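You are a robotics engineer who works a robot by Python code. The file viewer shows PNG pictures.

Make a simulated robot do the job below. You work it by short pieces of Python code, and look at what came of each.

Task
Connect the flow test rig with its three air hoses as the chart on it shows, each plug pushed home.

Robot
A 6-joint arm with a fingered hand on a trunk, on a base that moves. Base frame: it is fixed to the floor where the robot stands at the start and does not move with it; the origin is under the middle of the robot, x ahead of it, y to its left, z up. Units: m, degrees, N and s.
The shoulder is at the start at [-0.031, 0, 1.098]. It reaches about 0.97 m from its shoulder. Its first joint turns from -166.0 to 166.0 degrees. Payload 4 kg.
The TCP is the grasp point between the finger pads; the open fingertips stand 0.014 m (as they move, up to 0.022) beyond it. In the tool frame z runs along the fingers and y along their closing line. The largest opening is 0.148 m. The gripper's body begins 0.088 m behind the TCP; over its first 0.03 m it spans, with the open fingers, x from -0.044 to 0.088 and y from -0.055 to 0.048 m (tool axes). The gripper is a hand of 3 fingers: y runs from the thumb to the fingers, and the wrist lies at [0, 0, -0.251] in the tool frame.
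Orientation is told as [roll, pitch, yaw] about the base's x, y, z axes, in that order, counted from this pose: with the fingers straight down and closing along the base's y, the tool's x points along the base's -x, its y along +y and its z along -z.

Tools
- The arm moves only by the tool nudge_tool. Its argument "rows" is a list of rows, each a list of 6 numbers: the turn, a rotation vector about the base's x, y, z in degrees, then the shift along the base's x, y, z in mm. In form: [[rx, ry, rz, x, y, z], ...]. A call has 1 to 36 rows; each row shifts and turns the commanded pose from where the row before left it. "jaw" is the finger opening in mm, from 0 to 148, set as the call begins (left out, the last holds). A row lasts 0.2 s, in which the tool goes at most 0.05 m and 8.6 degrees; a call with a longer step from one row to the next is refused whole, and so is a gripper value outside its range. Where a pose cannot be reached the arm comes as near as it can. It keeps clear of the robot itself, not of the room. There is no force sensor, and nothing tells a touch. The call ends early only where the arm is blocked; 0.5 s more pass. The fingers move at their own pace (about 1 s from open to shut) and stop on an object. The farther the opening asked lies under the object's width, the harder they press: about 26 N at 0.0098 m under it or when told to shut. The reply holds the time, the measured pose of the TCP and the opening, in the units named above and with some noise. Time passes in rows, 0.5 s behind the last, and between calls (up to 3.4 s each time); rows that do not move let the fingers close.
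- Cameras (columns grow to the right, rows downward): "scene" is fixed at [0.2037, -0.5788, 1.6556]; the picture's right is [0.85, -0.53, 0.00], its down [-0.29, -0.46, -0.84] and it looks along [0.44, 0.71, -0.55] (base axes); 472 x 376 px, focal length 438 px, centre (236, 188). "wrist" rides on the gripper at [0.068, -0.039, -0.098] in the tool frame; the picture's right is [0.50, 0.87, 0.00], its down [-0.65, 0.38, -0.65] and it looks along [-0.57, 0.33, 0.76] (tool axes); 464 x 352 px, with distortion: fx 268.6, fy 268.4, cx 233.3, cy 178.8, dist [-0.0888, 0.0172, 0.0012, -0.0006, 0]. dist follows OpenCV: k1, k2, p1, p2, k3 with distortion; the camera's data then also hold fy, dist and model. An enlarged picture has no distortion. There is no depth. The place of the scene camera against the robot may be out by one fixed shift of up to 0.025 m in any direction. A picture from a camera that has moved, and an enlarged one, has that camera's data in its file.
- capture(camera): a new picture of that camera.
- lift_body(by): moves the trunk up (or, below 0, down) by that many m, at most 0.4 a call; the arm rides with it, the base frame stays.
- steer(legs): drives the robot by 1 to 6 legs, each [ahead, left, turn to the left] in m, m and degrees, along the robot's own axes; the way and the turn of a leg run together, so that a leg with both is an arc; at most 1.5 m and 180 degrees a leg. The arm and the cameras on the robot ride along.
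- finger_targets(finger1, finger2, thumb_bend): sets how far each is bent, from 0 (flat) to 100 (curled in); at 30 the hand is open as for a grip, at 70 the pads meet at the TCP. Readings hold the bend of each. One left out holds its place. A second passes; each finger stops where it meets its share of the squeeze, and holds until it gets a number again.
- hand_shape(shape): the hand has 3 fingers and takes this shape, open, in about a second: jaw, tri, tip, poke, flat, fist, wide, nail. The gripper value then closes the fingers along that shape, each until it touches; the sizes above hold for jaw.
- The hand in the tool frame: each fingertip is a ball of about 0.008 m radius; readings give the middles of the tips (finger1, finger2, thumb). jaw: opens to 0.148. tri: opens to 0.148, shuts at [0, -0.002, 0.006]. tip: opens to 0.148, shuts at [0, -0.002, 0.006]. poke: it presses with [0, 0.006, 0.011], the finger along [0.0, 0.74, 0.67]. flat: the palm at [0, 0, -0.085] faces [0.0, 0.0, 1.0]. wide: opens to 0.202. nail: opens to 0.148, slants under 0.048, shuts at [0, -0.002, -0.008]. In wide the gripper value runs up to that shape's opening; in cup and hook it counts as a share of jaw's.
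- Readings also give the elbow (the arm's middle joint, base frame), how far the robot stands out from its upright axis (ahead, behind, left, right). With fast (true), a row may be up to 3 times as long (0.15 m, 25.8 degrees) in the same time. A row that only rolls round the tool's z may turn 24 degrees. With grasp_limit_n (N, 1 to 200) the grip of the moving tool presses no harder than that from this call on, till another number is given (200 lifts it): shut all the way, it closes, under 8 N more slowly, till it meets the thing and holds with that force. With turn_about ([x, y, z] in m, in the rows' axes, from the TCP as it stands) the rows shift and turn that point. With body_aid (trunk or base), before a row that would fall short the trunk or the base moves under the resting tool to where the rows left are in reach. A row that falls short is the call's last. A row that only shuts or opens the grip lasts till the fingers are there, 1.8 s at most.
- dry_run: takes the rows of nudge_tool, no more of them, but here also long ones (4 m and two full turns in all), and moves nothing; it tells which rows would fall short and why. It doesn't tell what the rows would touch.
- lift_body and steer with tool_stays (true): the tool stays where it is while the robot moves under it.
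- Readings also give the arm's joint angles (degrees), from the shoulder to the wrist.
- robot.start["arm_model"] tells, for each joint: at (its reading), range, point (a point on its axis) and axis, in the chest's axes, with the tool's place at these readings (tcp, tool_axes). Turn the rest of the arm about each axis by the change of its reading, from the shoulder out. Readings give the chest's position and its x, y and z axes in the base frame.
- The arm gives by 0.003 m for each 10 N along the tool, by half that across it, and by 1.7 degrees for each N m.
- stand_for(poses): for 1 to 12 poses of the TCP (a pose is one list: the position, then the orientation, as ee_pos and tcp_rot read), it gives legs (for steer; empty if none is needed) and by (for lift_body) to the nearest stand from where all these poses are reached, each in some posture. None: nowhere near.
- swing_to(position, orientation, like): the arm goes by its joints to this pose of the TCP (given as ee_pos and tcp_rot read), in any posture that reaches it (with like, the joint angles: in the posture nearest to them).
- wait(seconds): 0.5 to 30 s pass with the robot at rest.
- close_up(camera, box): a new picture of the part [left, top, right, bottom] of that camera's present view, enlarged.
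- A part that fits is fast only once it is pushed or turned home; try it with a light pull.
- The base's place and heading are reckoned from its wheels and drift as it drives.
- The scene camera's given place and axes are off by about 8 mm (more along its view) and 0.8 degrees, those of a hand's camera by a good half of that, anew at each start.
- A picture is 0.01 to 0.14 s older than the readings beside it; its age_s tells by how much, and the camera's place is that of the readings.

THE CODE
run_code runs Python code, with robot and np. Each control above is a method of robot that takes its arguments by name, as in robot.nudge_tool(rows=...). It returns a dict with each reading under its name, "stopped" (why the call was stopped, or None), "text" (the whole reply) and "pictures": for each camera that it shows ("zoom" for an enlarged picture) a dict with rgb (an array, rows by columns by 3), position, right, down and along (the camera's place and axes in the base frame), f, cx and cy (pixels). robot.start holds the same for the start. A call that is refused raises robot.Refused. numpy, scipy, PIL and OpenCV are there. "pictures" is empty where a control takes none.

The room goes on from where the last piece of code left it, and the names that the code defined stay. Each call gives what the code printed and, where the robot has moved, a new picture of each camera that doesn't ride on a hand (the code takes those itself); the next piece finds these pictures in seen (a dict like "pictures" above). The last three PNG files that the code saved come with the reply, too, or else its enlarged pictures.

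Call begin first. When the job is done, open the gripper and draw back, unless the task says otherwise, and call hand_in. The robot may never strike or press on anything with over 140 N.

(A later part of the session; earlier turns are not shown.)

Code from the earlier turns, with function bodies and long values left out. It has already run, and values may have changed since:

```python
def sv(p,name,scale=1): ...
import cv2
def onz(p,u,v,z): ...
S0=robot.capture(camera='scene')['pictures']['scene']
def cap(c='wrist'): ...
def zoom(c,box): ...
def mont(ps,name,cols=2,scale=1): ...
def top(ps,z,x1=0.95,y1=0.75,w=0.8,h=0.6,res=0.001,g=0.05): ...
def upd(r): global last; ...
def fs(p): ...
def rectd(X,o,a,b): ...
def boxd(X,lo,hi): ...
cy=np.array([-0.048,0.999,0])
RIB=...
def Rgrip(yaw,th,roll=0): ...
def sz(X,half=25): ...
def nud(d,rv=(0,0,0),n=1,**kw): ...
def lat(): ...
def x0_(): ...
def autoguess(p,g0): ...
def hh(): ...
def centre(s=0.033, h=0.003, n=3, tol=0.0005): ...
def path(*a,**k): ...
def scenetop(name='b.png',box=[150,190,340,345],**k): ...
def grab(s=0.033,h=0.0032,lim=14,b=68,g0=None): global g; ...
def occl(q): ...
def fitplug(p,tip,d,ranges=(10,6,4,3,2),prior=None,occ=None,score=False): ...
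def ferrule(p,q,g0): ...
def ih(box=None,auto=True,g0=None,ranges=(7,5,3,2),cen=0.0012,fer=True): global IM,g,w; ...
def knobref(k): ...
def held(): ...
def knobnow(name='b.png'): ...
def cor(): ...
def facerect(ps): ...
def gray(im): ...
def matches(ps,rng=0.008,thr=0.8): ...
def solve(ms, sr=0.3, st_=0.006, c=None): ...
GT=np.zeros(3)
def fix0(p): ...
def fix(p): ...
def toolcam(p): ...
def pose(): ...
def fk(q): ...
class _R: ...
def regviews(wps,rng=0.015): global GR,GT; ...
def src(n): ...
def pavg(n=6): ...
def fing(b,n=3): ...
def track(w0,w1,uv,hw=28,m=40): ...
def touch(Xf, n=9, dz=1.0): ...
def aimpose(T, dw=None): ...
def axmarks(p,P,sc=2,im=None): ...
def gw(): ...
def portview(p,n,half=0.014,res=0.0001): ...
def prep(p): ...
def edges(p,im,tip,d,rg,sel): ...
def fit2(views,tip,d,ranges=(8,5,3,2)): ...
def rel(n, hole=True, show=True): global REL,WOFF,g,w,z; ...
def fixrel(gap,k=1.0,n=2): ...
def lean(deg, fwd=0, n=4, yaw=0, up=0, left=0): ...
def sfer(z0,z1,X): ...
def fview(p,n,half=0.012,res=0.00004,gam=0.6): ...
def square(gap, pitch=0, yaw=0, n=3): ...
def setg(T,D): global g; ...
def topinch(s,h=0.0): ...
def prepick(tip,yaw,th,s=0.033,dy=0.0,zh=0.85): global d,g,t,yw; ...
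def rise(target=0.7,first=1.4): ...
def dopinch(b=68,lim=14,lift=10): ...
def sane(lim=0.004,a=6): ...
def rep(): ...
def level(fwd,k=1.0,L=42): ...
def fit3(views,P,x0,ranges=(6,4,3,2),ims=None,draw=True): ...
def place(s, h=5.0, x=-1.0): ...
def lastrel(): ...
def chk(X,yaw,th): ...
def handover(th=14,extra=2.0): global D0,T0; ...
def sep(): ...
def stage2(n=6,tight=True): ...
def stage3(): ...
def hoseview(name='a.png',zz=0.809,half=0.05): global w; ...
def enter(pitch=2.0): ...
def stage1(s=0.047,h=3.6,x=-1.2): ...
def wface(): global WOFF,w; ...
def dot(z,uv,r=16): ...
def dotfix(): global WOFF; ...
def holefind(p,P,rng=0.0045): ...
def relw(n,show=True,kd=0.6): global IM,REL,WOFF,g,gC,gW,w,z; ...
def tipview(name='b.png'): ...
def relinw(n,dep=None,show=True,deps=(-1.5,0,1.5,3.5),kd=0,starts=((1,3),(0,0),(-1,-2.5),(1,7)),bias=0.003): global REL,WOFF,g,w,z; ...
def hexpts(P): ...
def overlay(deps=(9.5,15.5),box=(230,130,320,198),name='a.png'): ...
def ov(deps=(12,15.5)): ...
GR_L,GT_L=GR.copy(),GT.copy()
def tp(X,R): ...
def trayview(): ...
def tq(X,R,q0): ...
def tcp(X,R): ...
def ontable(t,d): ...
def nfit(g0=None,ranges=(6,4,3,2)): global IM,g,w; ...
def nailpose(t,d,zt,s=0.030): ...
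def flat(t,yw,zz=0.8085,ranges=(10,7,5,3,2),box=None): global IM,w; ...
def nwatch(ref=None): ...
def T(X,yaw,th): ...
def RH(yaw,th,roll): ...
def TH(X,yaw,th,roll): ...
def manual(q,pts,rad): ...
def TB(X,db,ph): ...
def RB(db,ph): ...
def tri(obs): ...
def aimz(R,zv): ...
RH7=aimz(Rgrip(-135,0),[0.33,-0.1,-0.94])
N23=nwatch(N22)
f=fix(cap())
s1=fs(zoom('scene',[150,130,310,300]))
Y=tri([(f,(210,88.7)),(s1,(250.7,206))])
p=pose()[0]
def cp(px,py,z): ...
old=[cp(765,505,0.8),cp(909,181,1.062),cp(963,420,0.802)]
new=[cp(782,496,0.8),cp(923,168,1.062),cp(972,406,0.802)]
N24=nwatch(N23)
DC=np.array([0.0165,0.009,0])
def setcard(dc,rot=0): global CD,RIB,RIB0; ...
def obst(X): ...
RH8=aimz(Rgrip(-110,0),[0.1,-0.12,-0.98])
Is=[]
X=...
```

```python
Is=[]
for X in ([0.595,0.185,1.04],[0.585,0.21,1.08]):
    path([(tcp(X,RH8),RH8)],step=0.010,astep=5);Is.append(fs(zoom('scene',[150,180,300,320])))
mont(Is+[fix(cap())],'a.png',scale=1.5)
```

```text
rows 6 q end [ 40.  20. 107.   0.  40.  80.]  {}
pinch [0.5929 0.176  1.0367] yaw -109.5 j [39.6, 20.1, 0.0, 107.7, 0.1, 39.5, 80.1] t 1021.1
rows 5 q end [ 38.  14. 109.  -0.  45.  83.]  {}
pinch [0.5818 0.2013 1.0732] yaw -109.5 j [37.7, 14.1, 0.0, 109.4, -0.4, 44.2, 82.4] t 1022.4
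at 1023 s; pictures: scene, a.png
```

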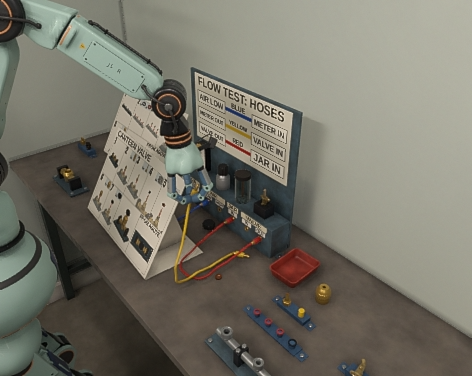

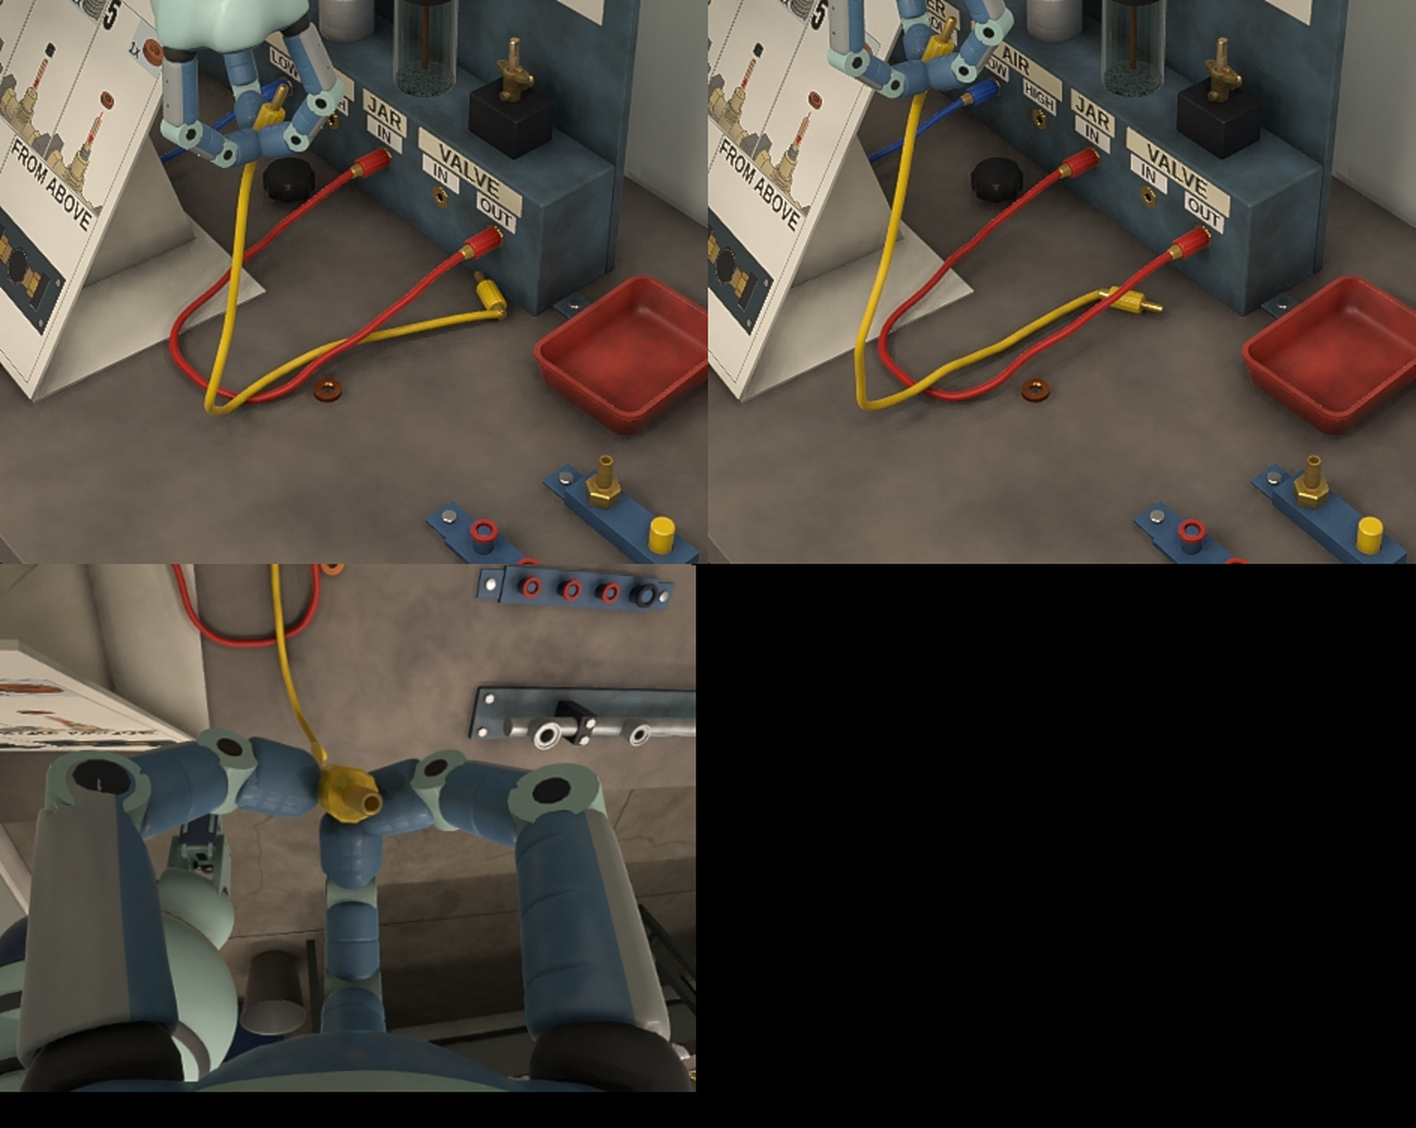

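```python
RH9=aimz(Rgrip(-125,0),[0.0,-0.05,-1])
Is=[]
for X,R in (([0.595,0.235,1.14],RH9),([0.595,0.24,1.185],RH9),([0.54,0.22,1.125],RH9),([0.505,0.20,1.05],RH9)):
    path([(tcp(X,R),R)],step=0.010,astep=5);Is.append(fs(zoom('scene',[140,180,290,320])))
mont(Is,'a.png',scale=1.5)
```

```text
rows 7 q end [35. 14. 98.  0. 63. 99.]  {}
pinch [0.5904 0.2272 1.1345] yaw -124.9 j [35.1, 13.9, 0.0, 97.7, 0.2, 62.9, 99.6] t 1025.0
rows 5 q end [ 35.  12.  93.   0.  70. 100.]  {}
pinch [0.5905 0.2331 1.18  ] yaw -124.9 j [35.2, 11.9, 0.0, 92.9, 0.8, 70.2, 99.3] t 1026.7
rows 9 q end [ 40.   9. 108.   1.  58.  94.]  {}
pinch [0.5333 0.2125 1.1194] yaw -125.4 j [40.3, 8.8, 0.0, 108.1, 0.9, 57.7, 94.5] t 1029.1
rows 9 q end [ 45.  13. 117.   2.  45.  89.]  {}
pinch [0.5017 0.191  1.0444] yaw -124.8 j [44.5, 12.7, 0.0, 117.2, 1.7, 44.8, 89.1] t 1031.2
at 1031 s; pictures: scene, a.png
```

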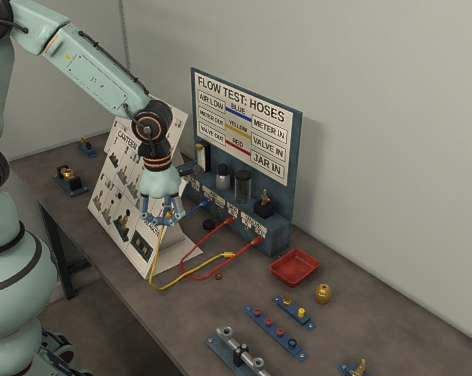

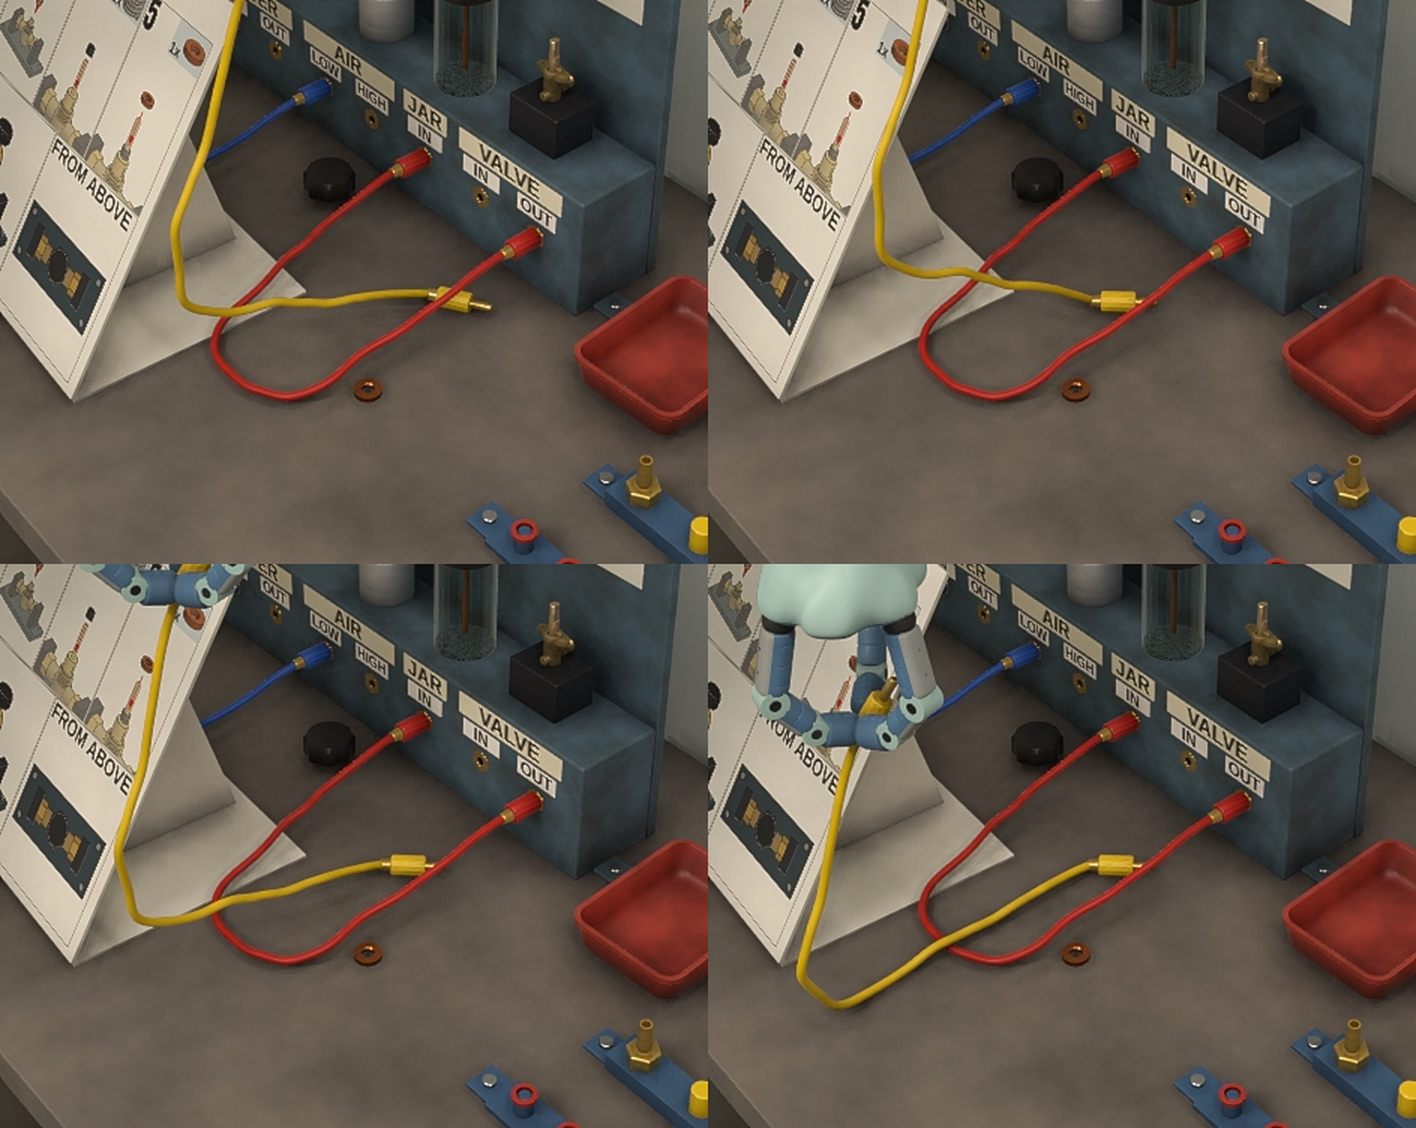

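```python
path([(tcp([0.56,0.215,1.14],RH9),RH9),(tcp([0.61,0.235,1.21],RH7),RH7),(tcp([0.69,0.25,1.30],RH7),RH7),(tcp([0.735,0.255,1.32],RH7),RH7)],step=0.012,astep=5);upd(robot.wait(seconds=1.0))
N25=nwatch(N24);f=fix(cap());s1=fs(zoom('scene',[150,130,310,300]))
mont([f,s1,N25],'a.png',scale=1.5,cols=2)
```

```text
rows 33 q end [ 30.  18.  63.   4.  74. 115.]  {}
pinch [0.7302 0.251  1.3126] yaw -136.4 j [29.9, 18.4, 0.0, 63.1, 3.9, 74.5, 114.9] t 1038.3
t 1039.4  [4.1 0.5](0.47) [ 2.2 -0.7](0.76) [0.2 5.7](0.43) [[5.5, 6.0, -8.2], [-5.7, 3.2, -6.7], [0.5, -18.7, -7.7]] 0.0082
at 1040 s; pictures: scene, a.png
```

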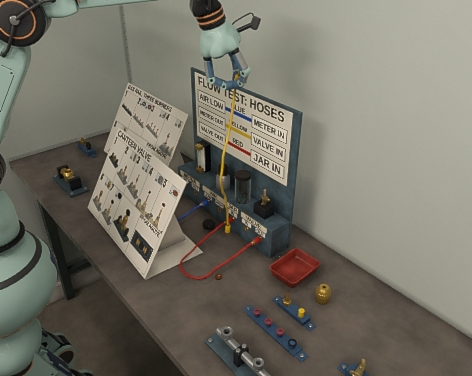

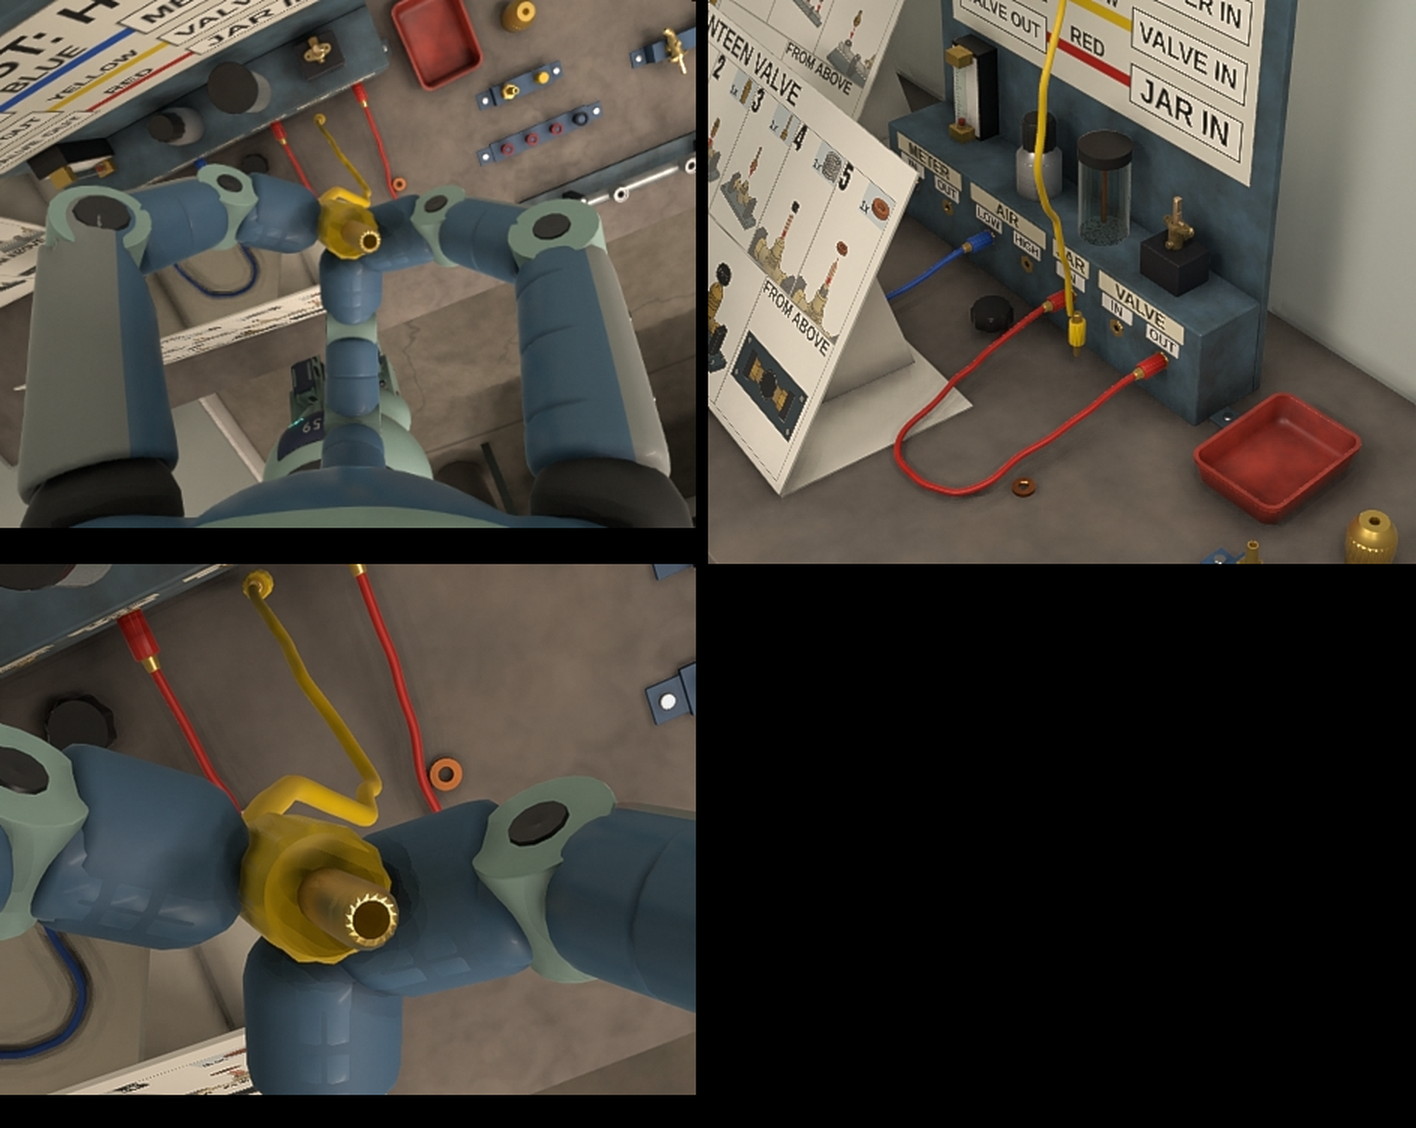

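```python
Y=tri([(f,(320/1.5,119/1.5)),(s1,((1077-708)/1.5,332/1.5))]);print(Y);p=pose()[0]
X=p+np.array([0.772,0.305,0.828])-Y;print(X)
assert abs(Y[2]-0.85)<0.025
path([(tcp([X[0],X[1],p[2]],RH7),RH7),(tcp(X,RH7),RH7)],step=0.007)
path([(tcp(X+D,RH7),RH7) for D in ([-0.04,-0.005,-0.012],[-0.09,-0.012,-0.045],[-0.135,-0.022,-0.09])],step=0.009)
Is=[fs(zoom('scene',[140,180,290,320]))]
for Xh,R in (([0.555,0.22,1.13],RH9),([0.52,0.20,1.05],RH9)):
    path([(tcp(Xh,R),R)],step=0.010,astep=5);Is.append(fs(zoom('scene',[140,180,290,320])))
mont(Is+[fix(cap())],'a.png',scale=1.5)
```

```text
[0.7659 0.2955 0.8538]
[0.7411 0.2669 1.2947]
rows 6 q end [ 28.  18.  68.   3.  70. 116.]  {}
pinch [0.7371 0.2602 1.2869] yaw -136.3 j [28.4, 17.8, 0.0, 68.2, 3.2, 69.3, 116.1] t 1043.4
rows 20 q end [ 37.   1. 107.   9.  49. 103.]  {}
pinch [0.6013 0.2369 1.1998] yaw -136.7 j [37.4, 1.1, 0.0, 106.2, 8.5, 49.4, 103.7] t 1047.7
rows 10 q end [ 39.  11. 105.   1.  60.  95.]  {}
pinch [0.5497 0.2119 1.1227] yaw -125.0 j [39.3, 10.6, 0.0, 105.0, 0.8, 59.0, 95.3] t 1050.2
rows 9 q end [ 43.  14. 115.   2.  46.  90.]  {}
pinch [0.5146 0.1925 1.0459] yaw -125.0 j [43.5, 14.1, 0.0, 115.1, 1.5, 45.4, 90.5] t 1052.6
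at 1053 s; pictures: scene, a.png
```

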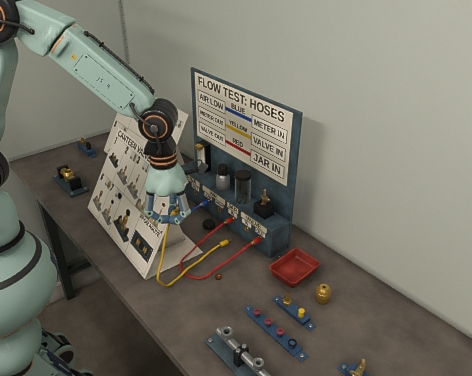

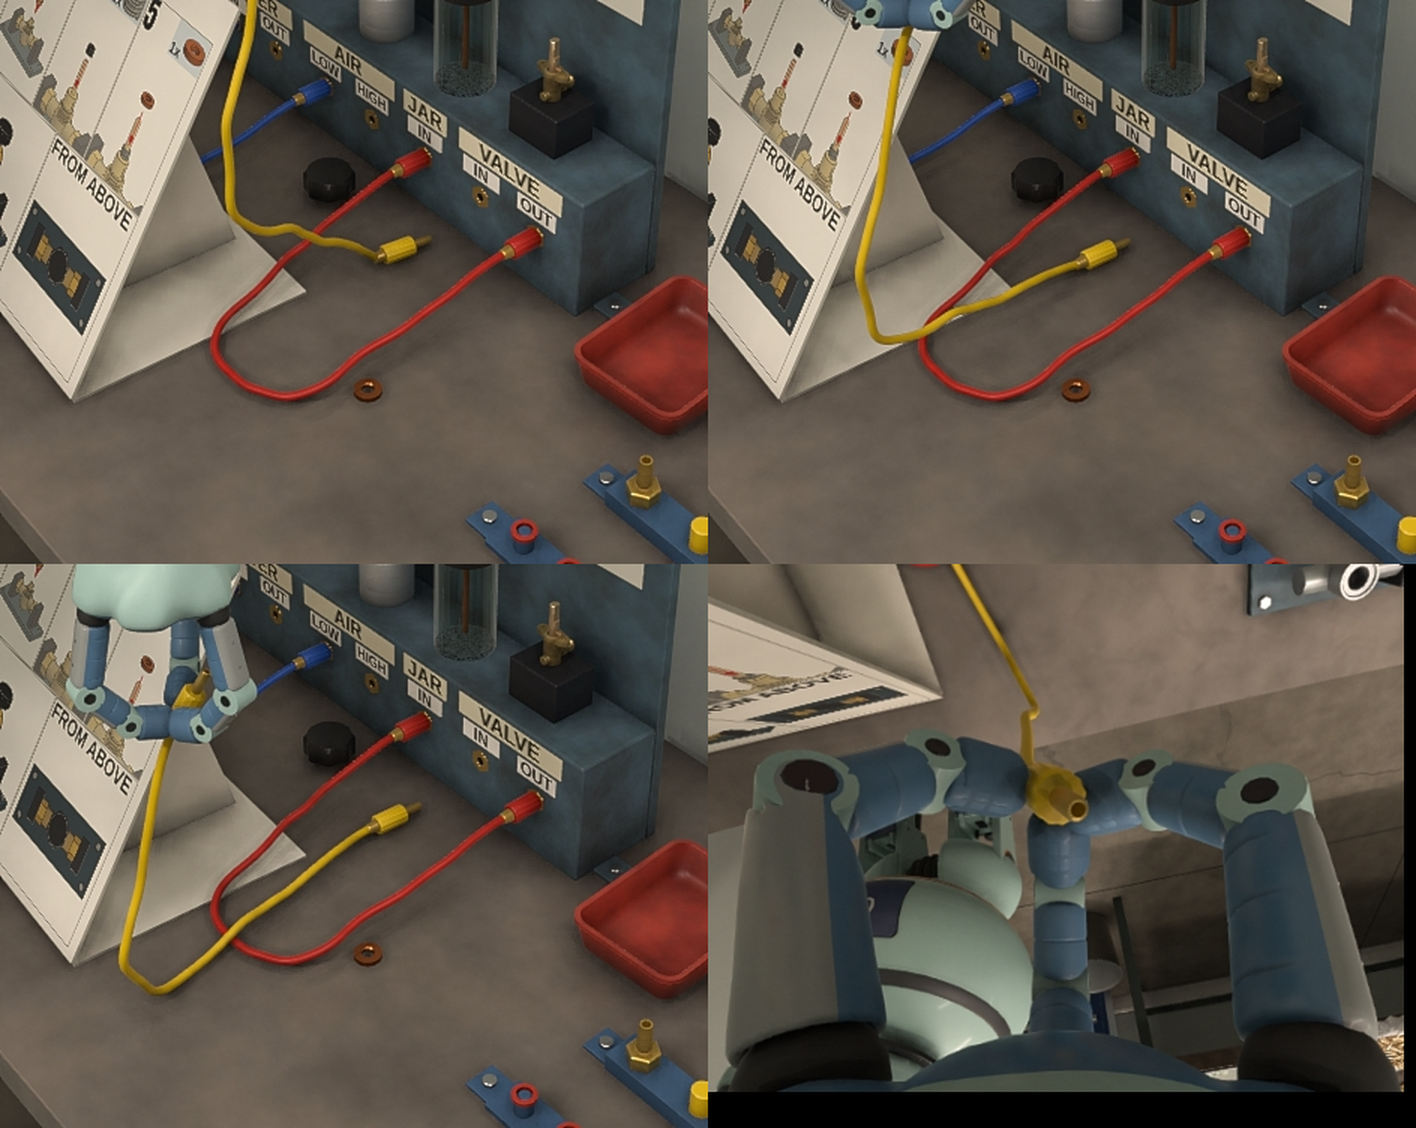

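```python
Is=[]
for Xh,zv in (([0.535,0.145,0.99],[-0.15,0.08,-1]),([0.57,0.13,0.91],[-0.35,0.15,-1]),([0.61,0.13,0.85],[-0.5,0.18,-1])):
    R=aimz(Rgrip(-122,0),zv);path([(tcp(Xh,R),R)],step=0.010,astep=5);Is.append(fs(zoom('scene',[140,190,290,330])))
mont(Is+[fix(cap())],'a.png',scale=1.5)
```

```text
rows 9 q end [48. 32. 98.  2. 56. 82.]  {}
pinch [0.5305 0.1369 0.9828] yaw -122.1 j [48.0, 31.9, 0.0, 98.3, 2.5, 56.0, 82.0] t 1054.9
rows 9 q end [45. 51. 79. -1. 68. 87.]  {}
pinch [0.5639 0.1234 0.9058] yaw -123.0 j [44.8, 50.7, 0.0, 78.3, -1.0, 68.2, 87.2] t 1057.1
rows 8 q end [41. 67. 56. -3. 80. 91.]  {'table': (30, 'tip')}
pinch [0.6006 0.1241 0.8455] yaw -123.3 j [41.5, 66.8, 0.0, 57.1, -2.5, 79.8, 90.3] t 1059.1
at 1059 s; pictures: scene, a.png
```

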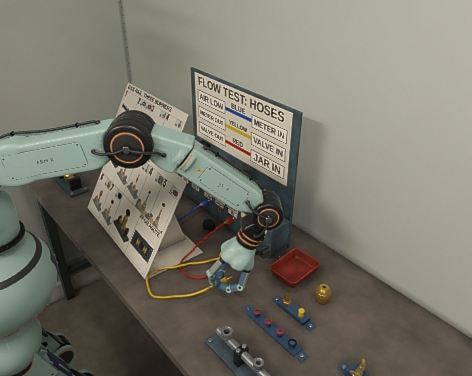

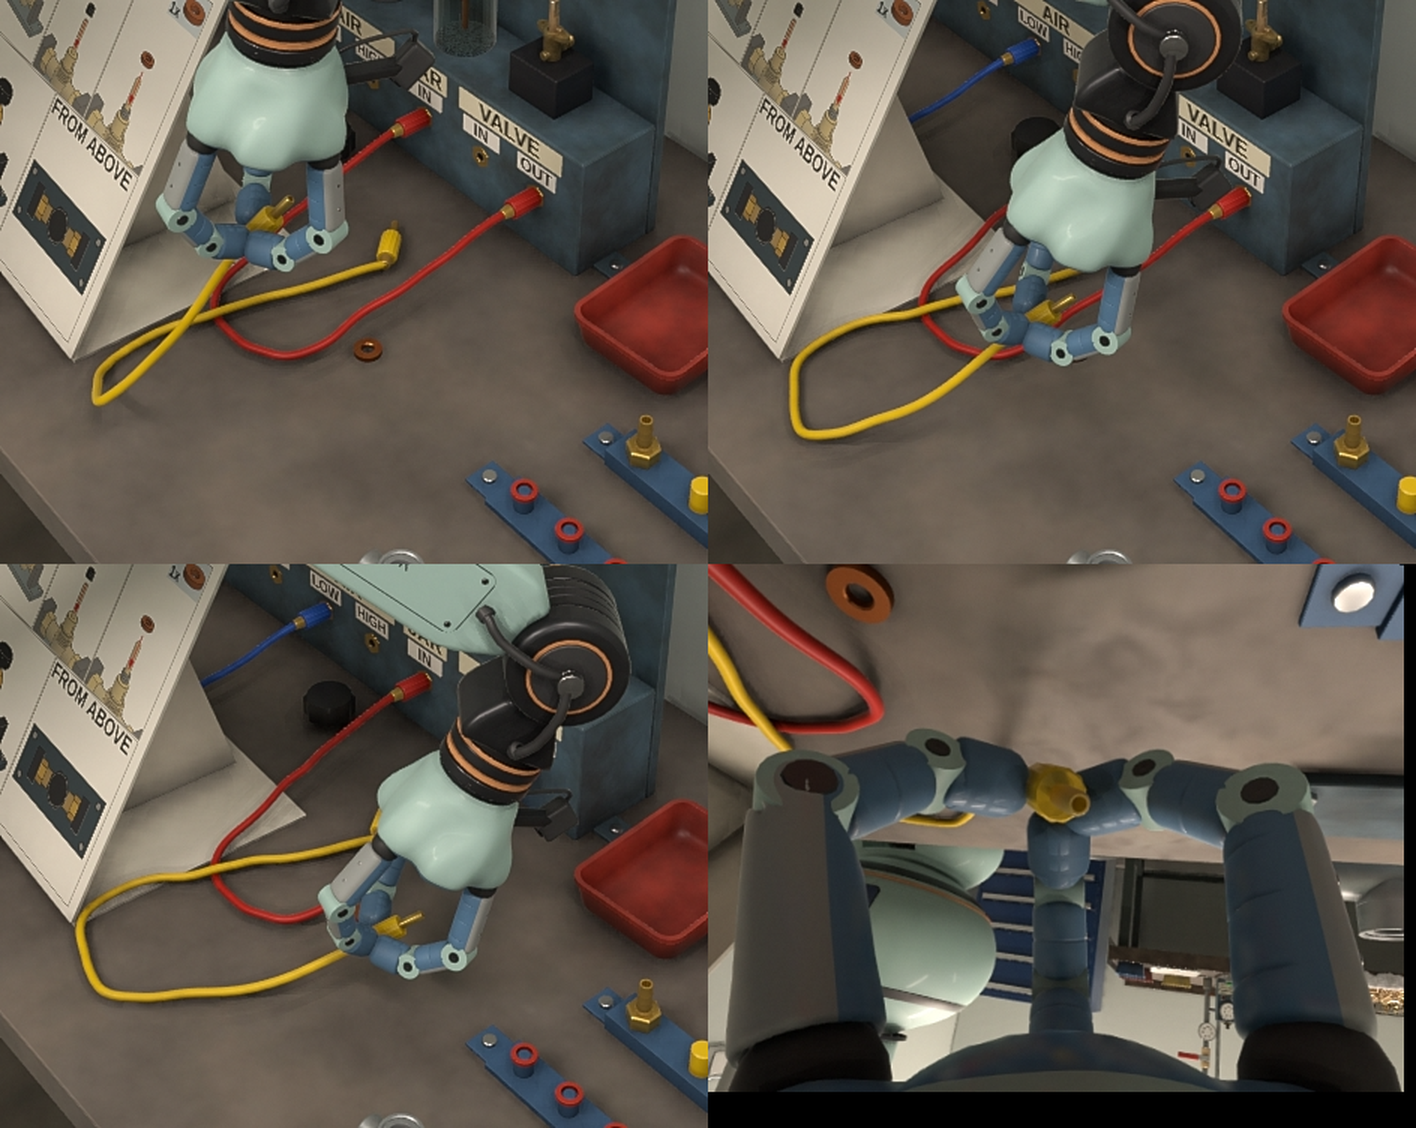

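```python
R=pose()[1];path([(tcp([0.625,0.13,0.825],R),R)],step=0.006)
mont([sz(pose()[0],30),fix(cap())],'b.png',scale=1.5)
nud([0,0,0],n=6,jaw=36,grasp_limit_n=14)
nud([8,-3,14],n=2);nud([5,0,50],n=3)
path([T([0.66,0.17,1.0],-100,0)],step=0.03)
ps=[fs(zoom('scene',[135,190,300,330]))]
sv({'rgb':top(ps,0.807,x1=0.85,y1=0.50,w=0.48,h=0.45,res=0.0005)},'a.png')
```

```text
rows 6 q end [41. 72. 49. -2. 82. 91.]  {'table': (5, 'tip')}
pinch [0.6199 0.1231 0.821 ] yaw -123.2 j [40.7, 72.9, 0.0, 48.0, -2.2, 82.7, 90.9] t 1060.5
rows 6 q end [39. 36. 86.  4. 54. 69.]  {}
pinch [0.6576 0.163  0.9913] yaw -99.7 j [38.7, 36.5, 0.0, 85.9, 3.7, 54.1, 68.6] t 1066.0
at 1066 s; pictures: scene, b.png, a.png
```

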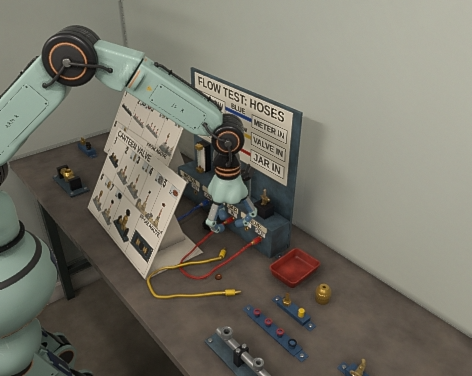

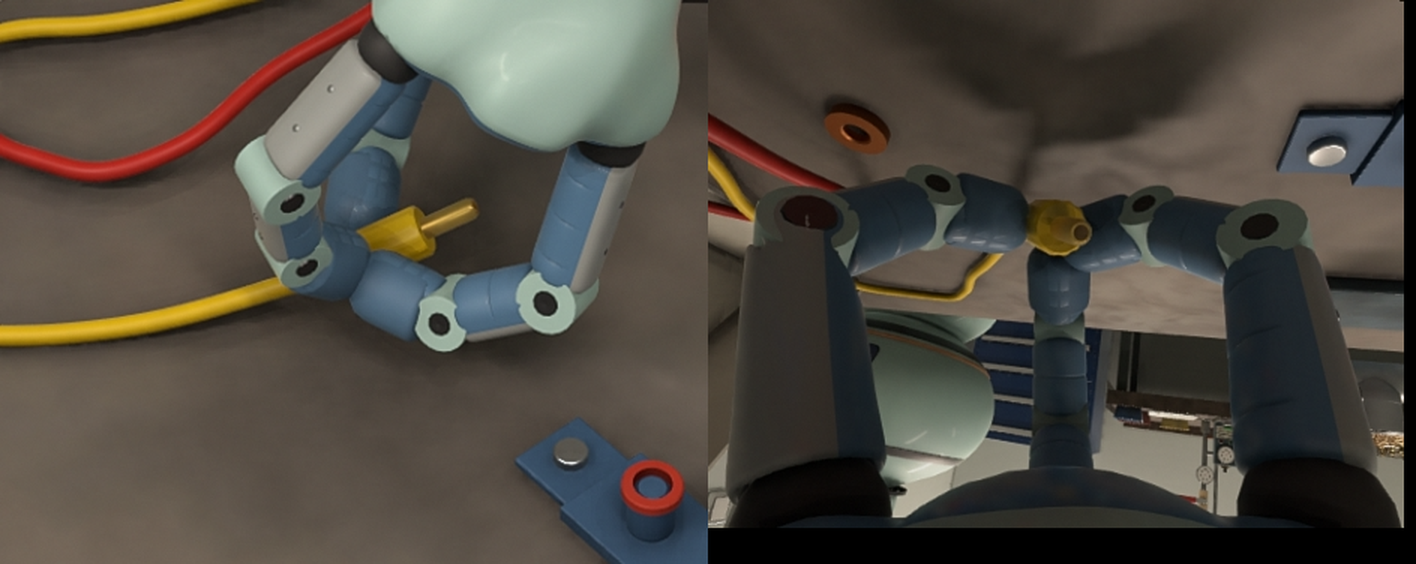

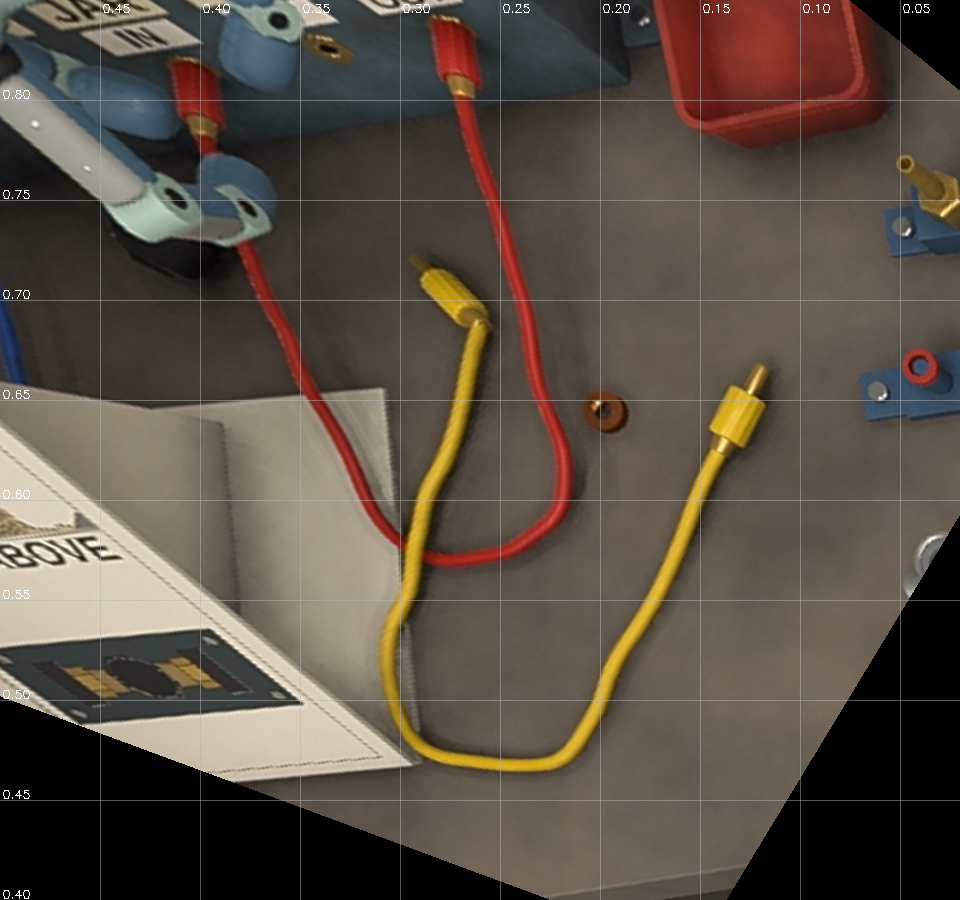

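```python
upd(robot.hand_shape(shape='jaw'))
path([T([0.67,0.16,1.03],-20,0),T([0.68,0.17,1.03],55,0)],step=0.03,astep=8)
upd(robot.finger_targets(thumb_bend=100));fing(60)
pv=regviews([(np.array([0.70,0.23,0.95]),Rgrip(65,5)),(np.array([0.72,0.30,0.96]),Rgrip(50,3))],rng=0.018)
mont([pv[0],pv[5]],'a.png',scale=1.5)
```

```text
rows 20 q end [ 38.  37.  80.   4.  60. -85.]  {}
pinch [0.6872 0.1791 1.0235] yaw 54.8 j [37.8, 36.9, 0.0, 79.2, 3.2, 60.3, -84.4] t 1071.5
pin 60 60 [48.0, 48.0, 94.0] L r47.2 l0.8 z12.1 | R r46.2 l-0.5 z12.4 | sep 81.6 1074.1
pin 60 60 [60.0, 59.0, 100.0] L r26.6 l-0.8 z5.9 | R r27.9 l0.1 z6.1 | sep 46.7 1075.4
rows 4 q end [ 35.  41.  85.  10.  50. -96.]  {}
pinch [0.6992 0.2283 0.9494] yaw 65.2 j [34.8, 41.5, 0.0, 84.5, 10.4, 50.8, -96.9] t 1076.6
rows 3 q end [ 26.  39.  87.   7.  49. -71.]  {'card': (-14, 'cam')}
NOT RUN
Traceback (most recent call last):
  File "code301", line 4, in <module>
    pv=regviews([(np.array([0.70,0.23,0.95]),Rgrip(65,5)),(np.array([0.72,0.30,0.96]),Rgrip(50,3))],rng=0.018)
  File "code91", line 55, in regviews
    path([(X,R)]);upd(robot.wait(seconds=0.5));ps+=[fix(cap())]+[wz(b) for b in ([40,0,272,176],[200,0,432,176],[40,130,272,306],[200,130,432,306])]
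    ~~~~^^^^^^^^^
  File "code64", line 4, in path
    if r is None: raise RuntimeError('path refused by my check')
                  ^^^^^^^^^^^^^^^^^^^^^^^^^^^^^^^^^^^^^^^^^^^^^^
RuntimeError: path refused by my check
at 1077 s; pictures: scene, 2356_zoom.png, 2357_zoom.png, 2358_zoom.png
```

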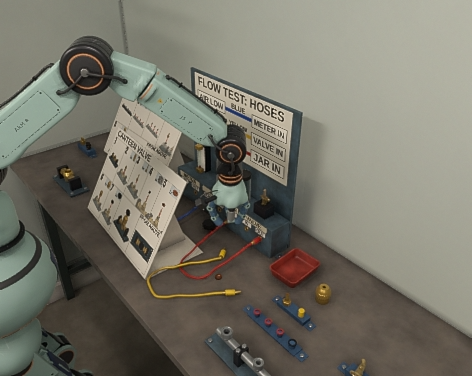

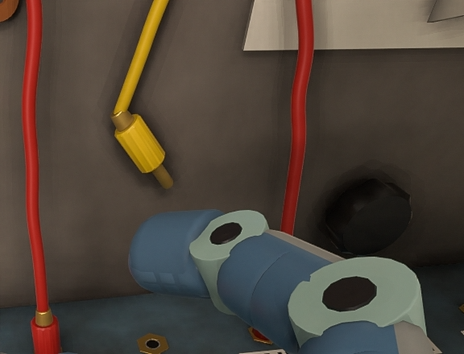

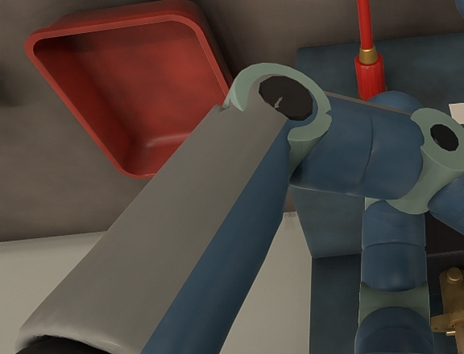

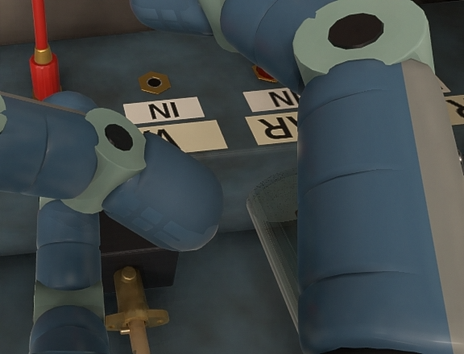

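```python
path([(np.array([0.69,0.19,0.95]),Rgrip(75,5))]);upd(robot.hand_shape(shape='jaw'))
pv=regviews([(np.array([0.69,0.19,0.94]),Rgrip(80,5)),(np.array([0.70,0.19,0.90]),Rgrip(95,8))],rng=0.018)
mont([pv[0],pv[5]],'a.png',scale=1.5)
print(GT,GT_L)
```

```text
rows 2 q end [  38.   43.   81.   10.   54. -110.]  {}
pinch [0.6892 0.1914 0.95  ] yaw 75.0 j [38.5, 43.2, 0.0, 81.2, 10.4, 53.2, -110.0] t 1078.0
rows 1 q end [  38.   45.   80.   10.   53. -115.]  {}
pinch [0.6904 0.1892 0.9395] yaw 79.9 j [38.3, 45.0, 0.0, 79.5, 9.7, 53.9, -114.3] t 1079.6
rows 3 q end [  38.   52.   73.   12.   56. -131.]  {}
pinch [0.7001 0.1895 0.8996] yaw -265.1 j [38.4, 51.8, 0.0, 73.4, 11.7, 56.1, -130.7] t 1081.1
n 16 rot [-0.06  0.21  0.59] t [2.5 5.1 1. ] rms mm 0.30
G rot [-0.1736  0.3323  0.728 ] shift at rig [-4.0032 11.513  -0.1121]
[-0.0027 -0.0008  0.0058] [-0.0029  0.0017  0.0023]
at 1082 s; pictures: scene, a.png
```

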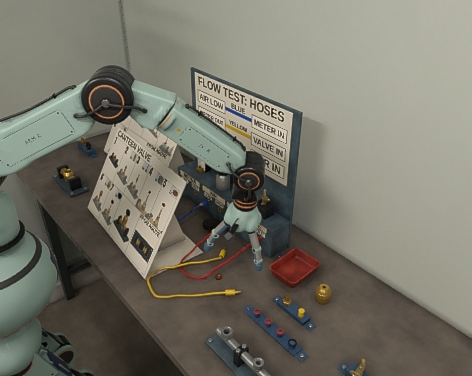

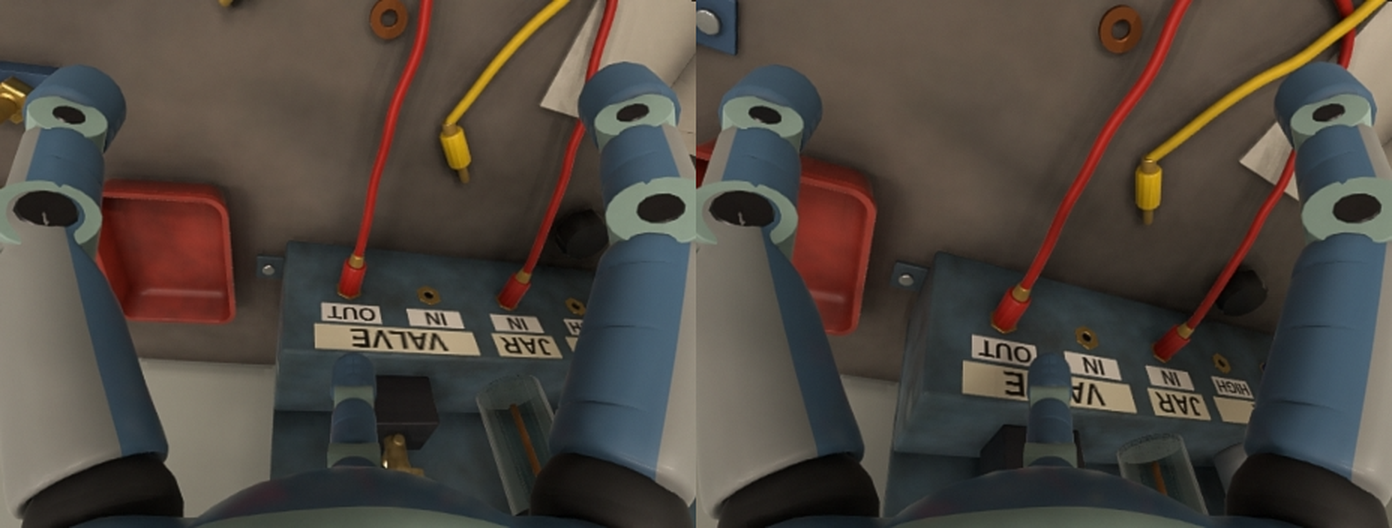

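```python
upd(robot.hand_shape(shape='poke'))
path([(np.array([0.71,0.16,0.97]),Rgrip(110,8))])
S1=cap('scene');a=np.asarray(S0['rgb']);b=np.asarray(S1['rgb'])
box=(75,110,215,290);cr=lambda im:cv2.resize(im[box[1]:box[3],box[0]:box[2]],None,fx=5,fy=5,interpolation=cv2.INTER_CUBIC)
mont([cr(a),cr(b)],'a.png')
for uv,z_ in (((100,200),0.83),((140,262),0.83),((135,160),1.0),((165,190),1.02)):
    dl,sc=track(S0,S1,uv,hw=9,m=9);print(uv,dl.round(1),'%.2f'%sc,onz(fs(S0),*uv,z_).round(3),((onz(fs(S0),*(np.array(uv)+dl),z_)-onz(fs(S0),*uv,z_))*1e3).round(0))
```

```text
rows 3 q end [  40.   52.   61.    9.   70. -144.]  {}
pinch [0.7102 0.1593 0.9722] yaw -249.5 j [40.7, 51.6, 0.0, 61.0, 9.3, 70.0, -144.6] t 1084.3
(100, 200) [9.6 5.9] 0.32 [0.472 0.696 0.83 ] [ 17. -50.   0.]
(140, 262) [5.9 9.1] 0.30 [0.475 0.34  0.83 ] [  0. -42.   0.]
(135, 160) [ 0.9 -2. ] 0.52 [0.579 0.599 1.   ] [ 7. 11.  0.]
(165, 190) [ 3.2 -3.2] 0.63 [0.578 0.367 1.02 ] [14. 10.  0.]
at 1084 s; pictures: scene, a.png
```

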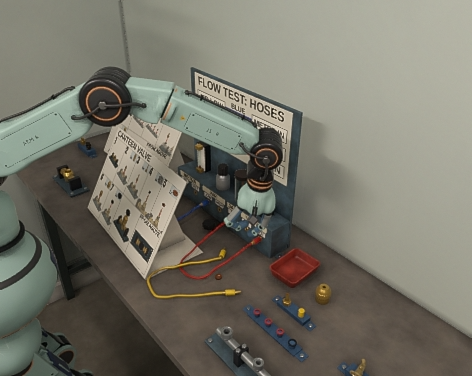

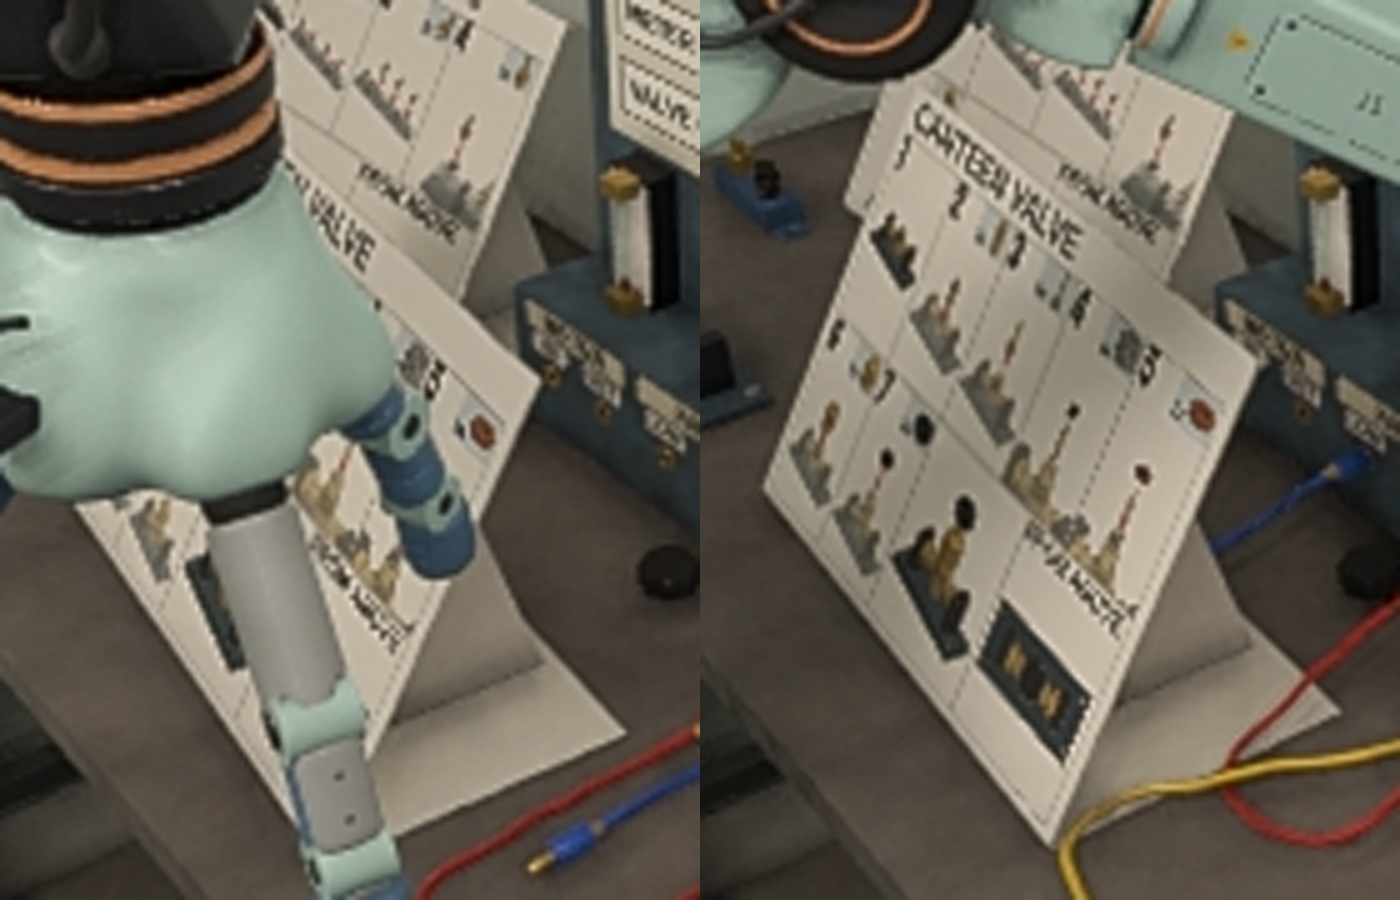

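```python
s2=fs(zoom('scene',[160,195,220,260]));sv(s2,'b.png',2)
ft=onz(fs(S1),184.6,238.6,0.803);print(ft)
RIB=RIB0+[0.013,0.010,0];CD=np.array([0.014,0.010,0])
Rp=Rgrip(148,20)
path([(np.array([0.715,0.26,0.96]),Rgrip(135,14)),(tp([0.70,0.36,0.90],Rp),Rp),(tp([0.685,0.385,0.85],Rp),Rp)],step=0.02)
f=fix(cap());sv(f,'a.png',2)
```

```text
[0.6393 0.3979 0.803 ]
rows 15 q end [  20.   57.   74.   10.   64. -164.]  {'rib': (34, 'finger'), 'rigbox': (36, 'thumb'), 'shelf': (20, 'palm'), 'panel': (37, 'wrist')}
pinch [0.6786 0.386  0.8498] yaw -212.2 j [20.3, 56.8, 0.0, 74.2, 10.3, 63.7, -164.2] t 1087.7
at 1088 s; pictures: scene, b.png, a.png
```

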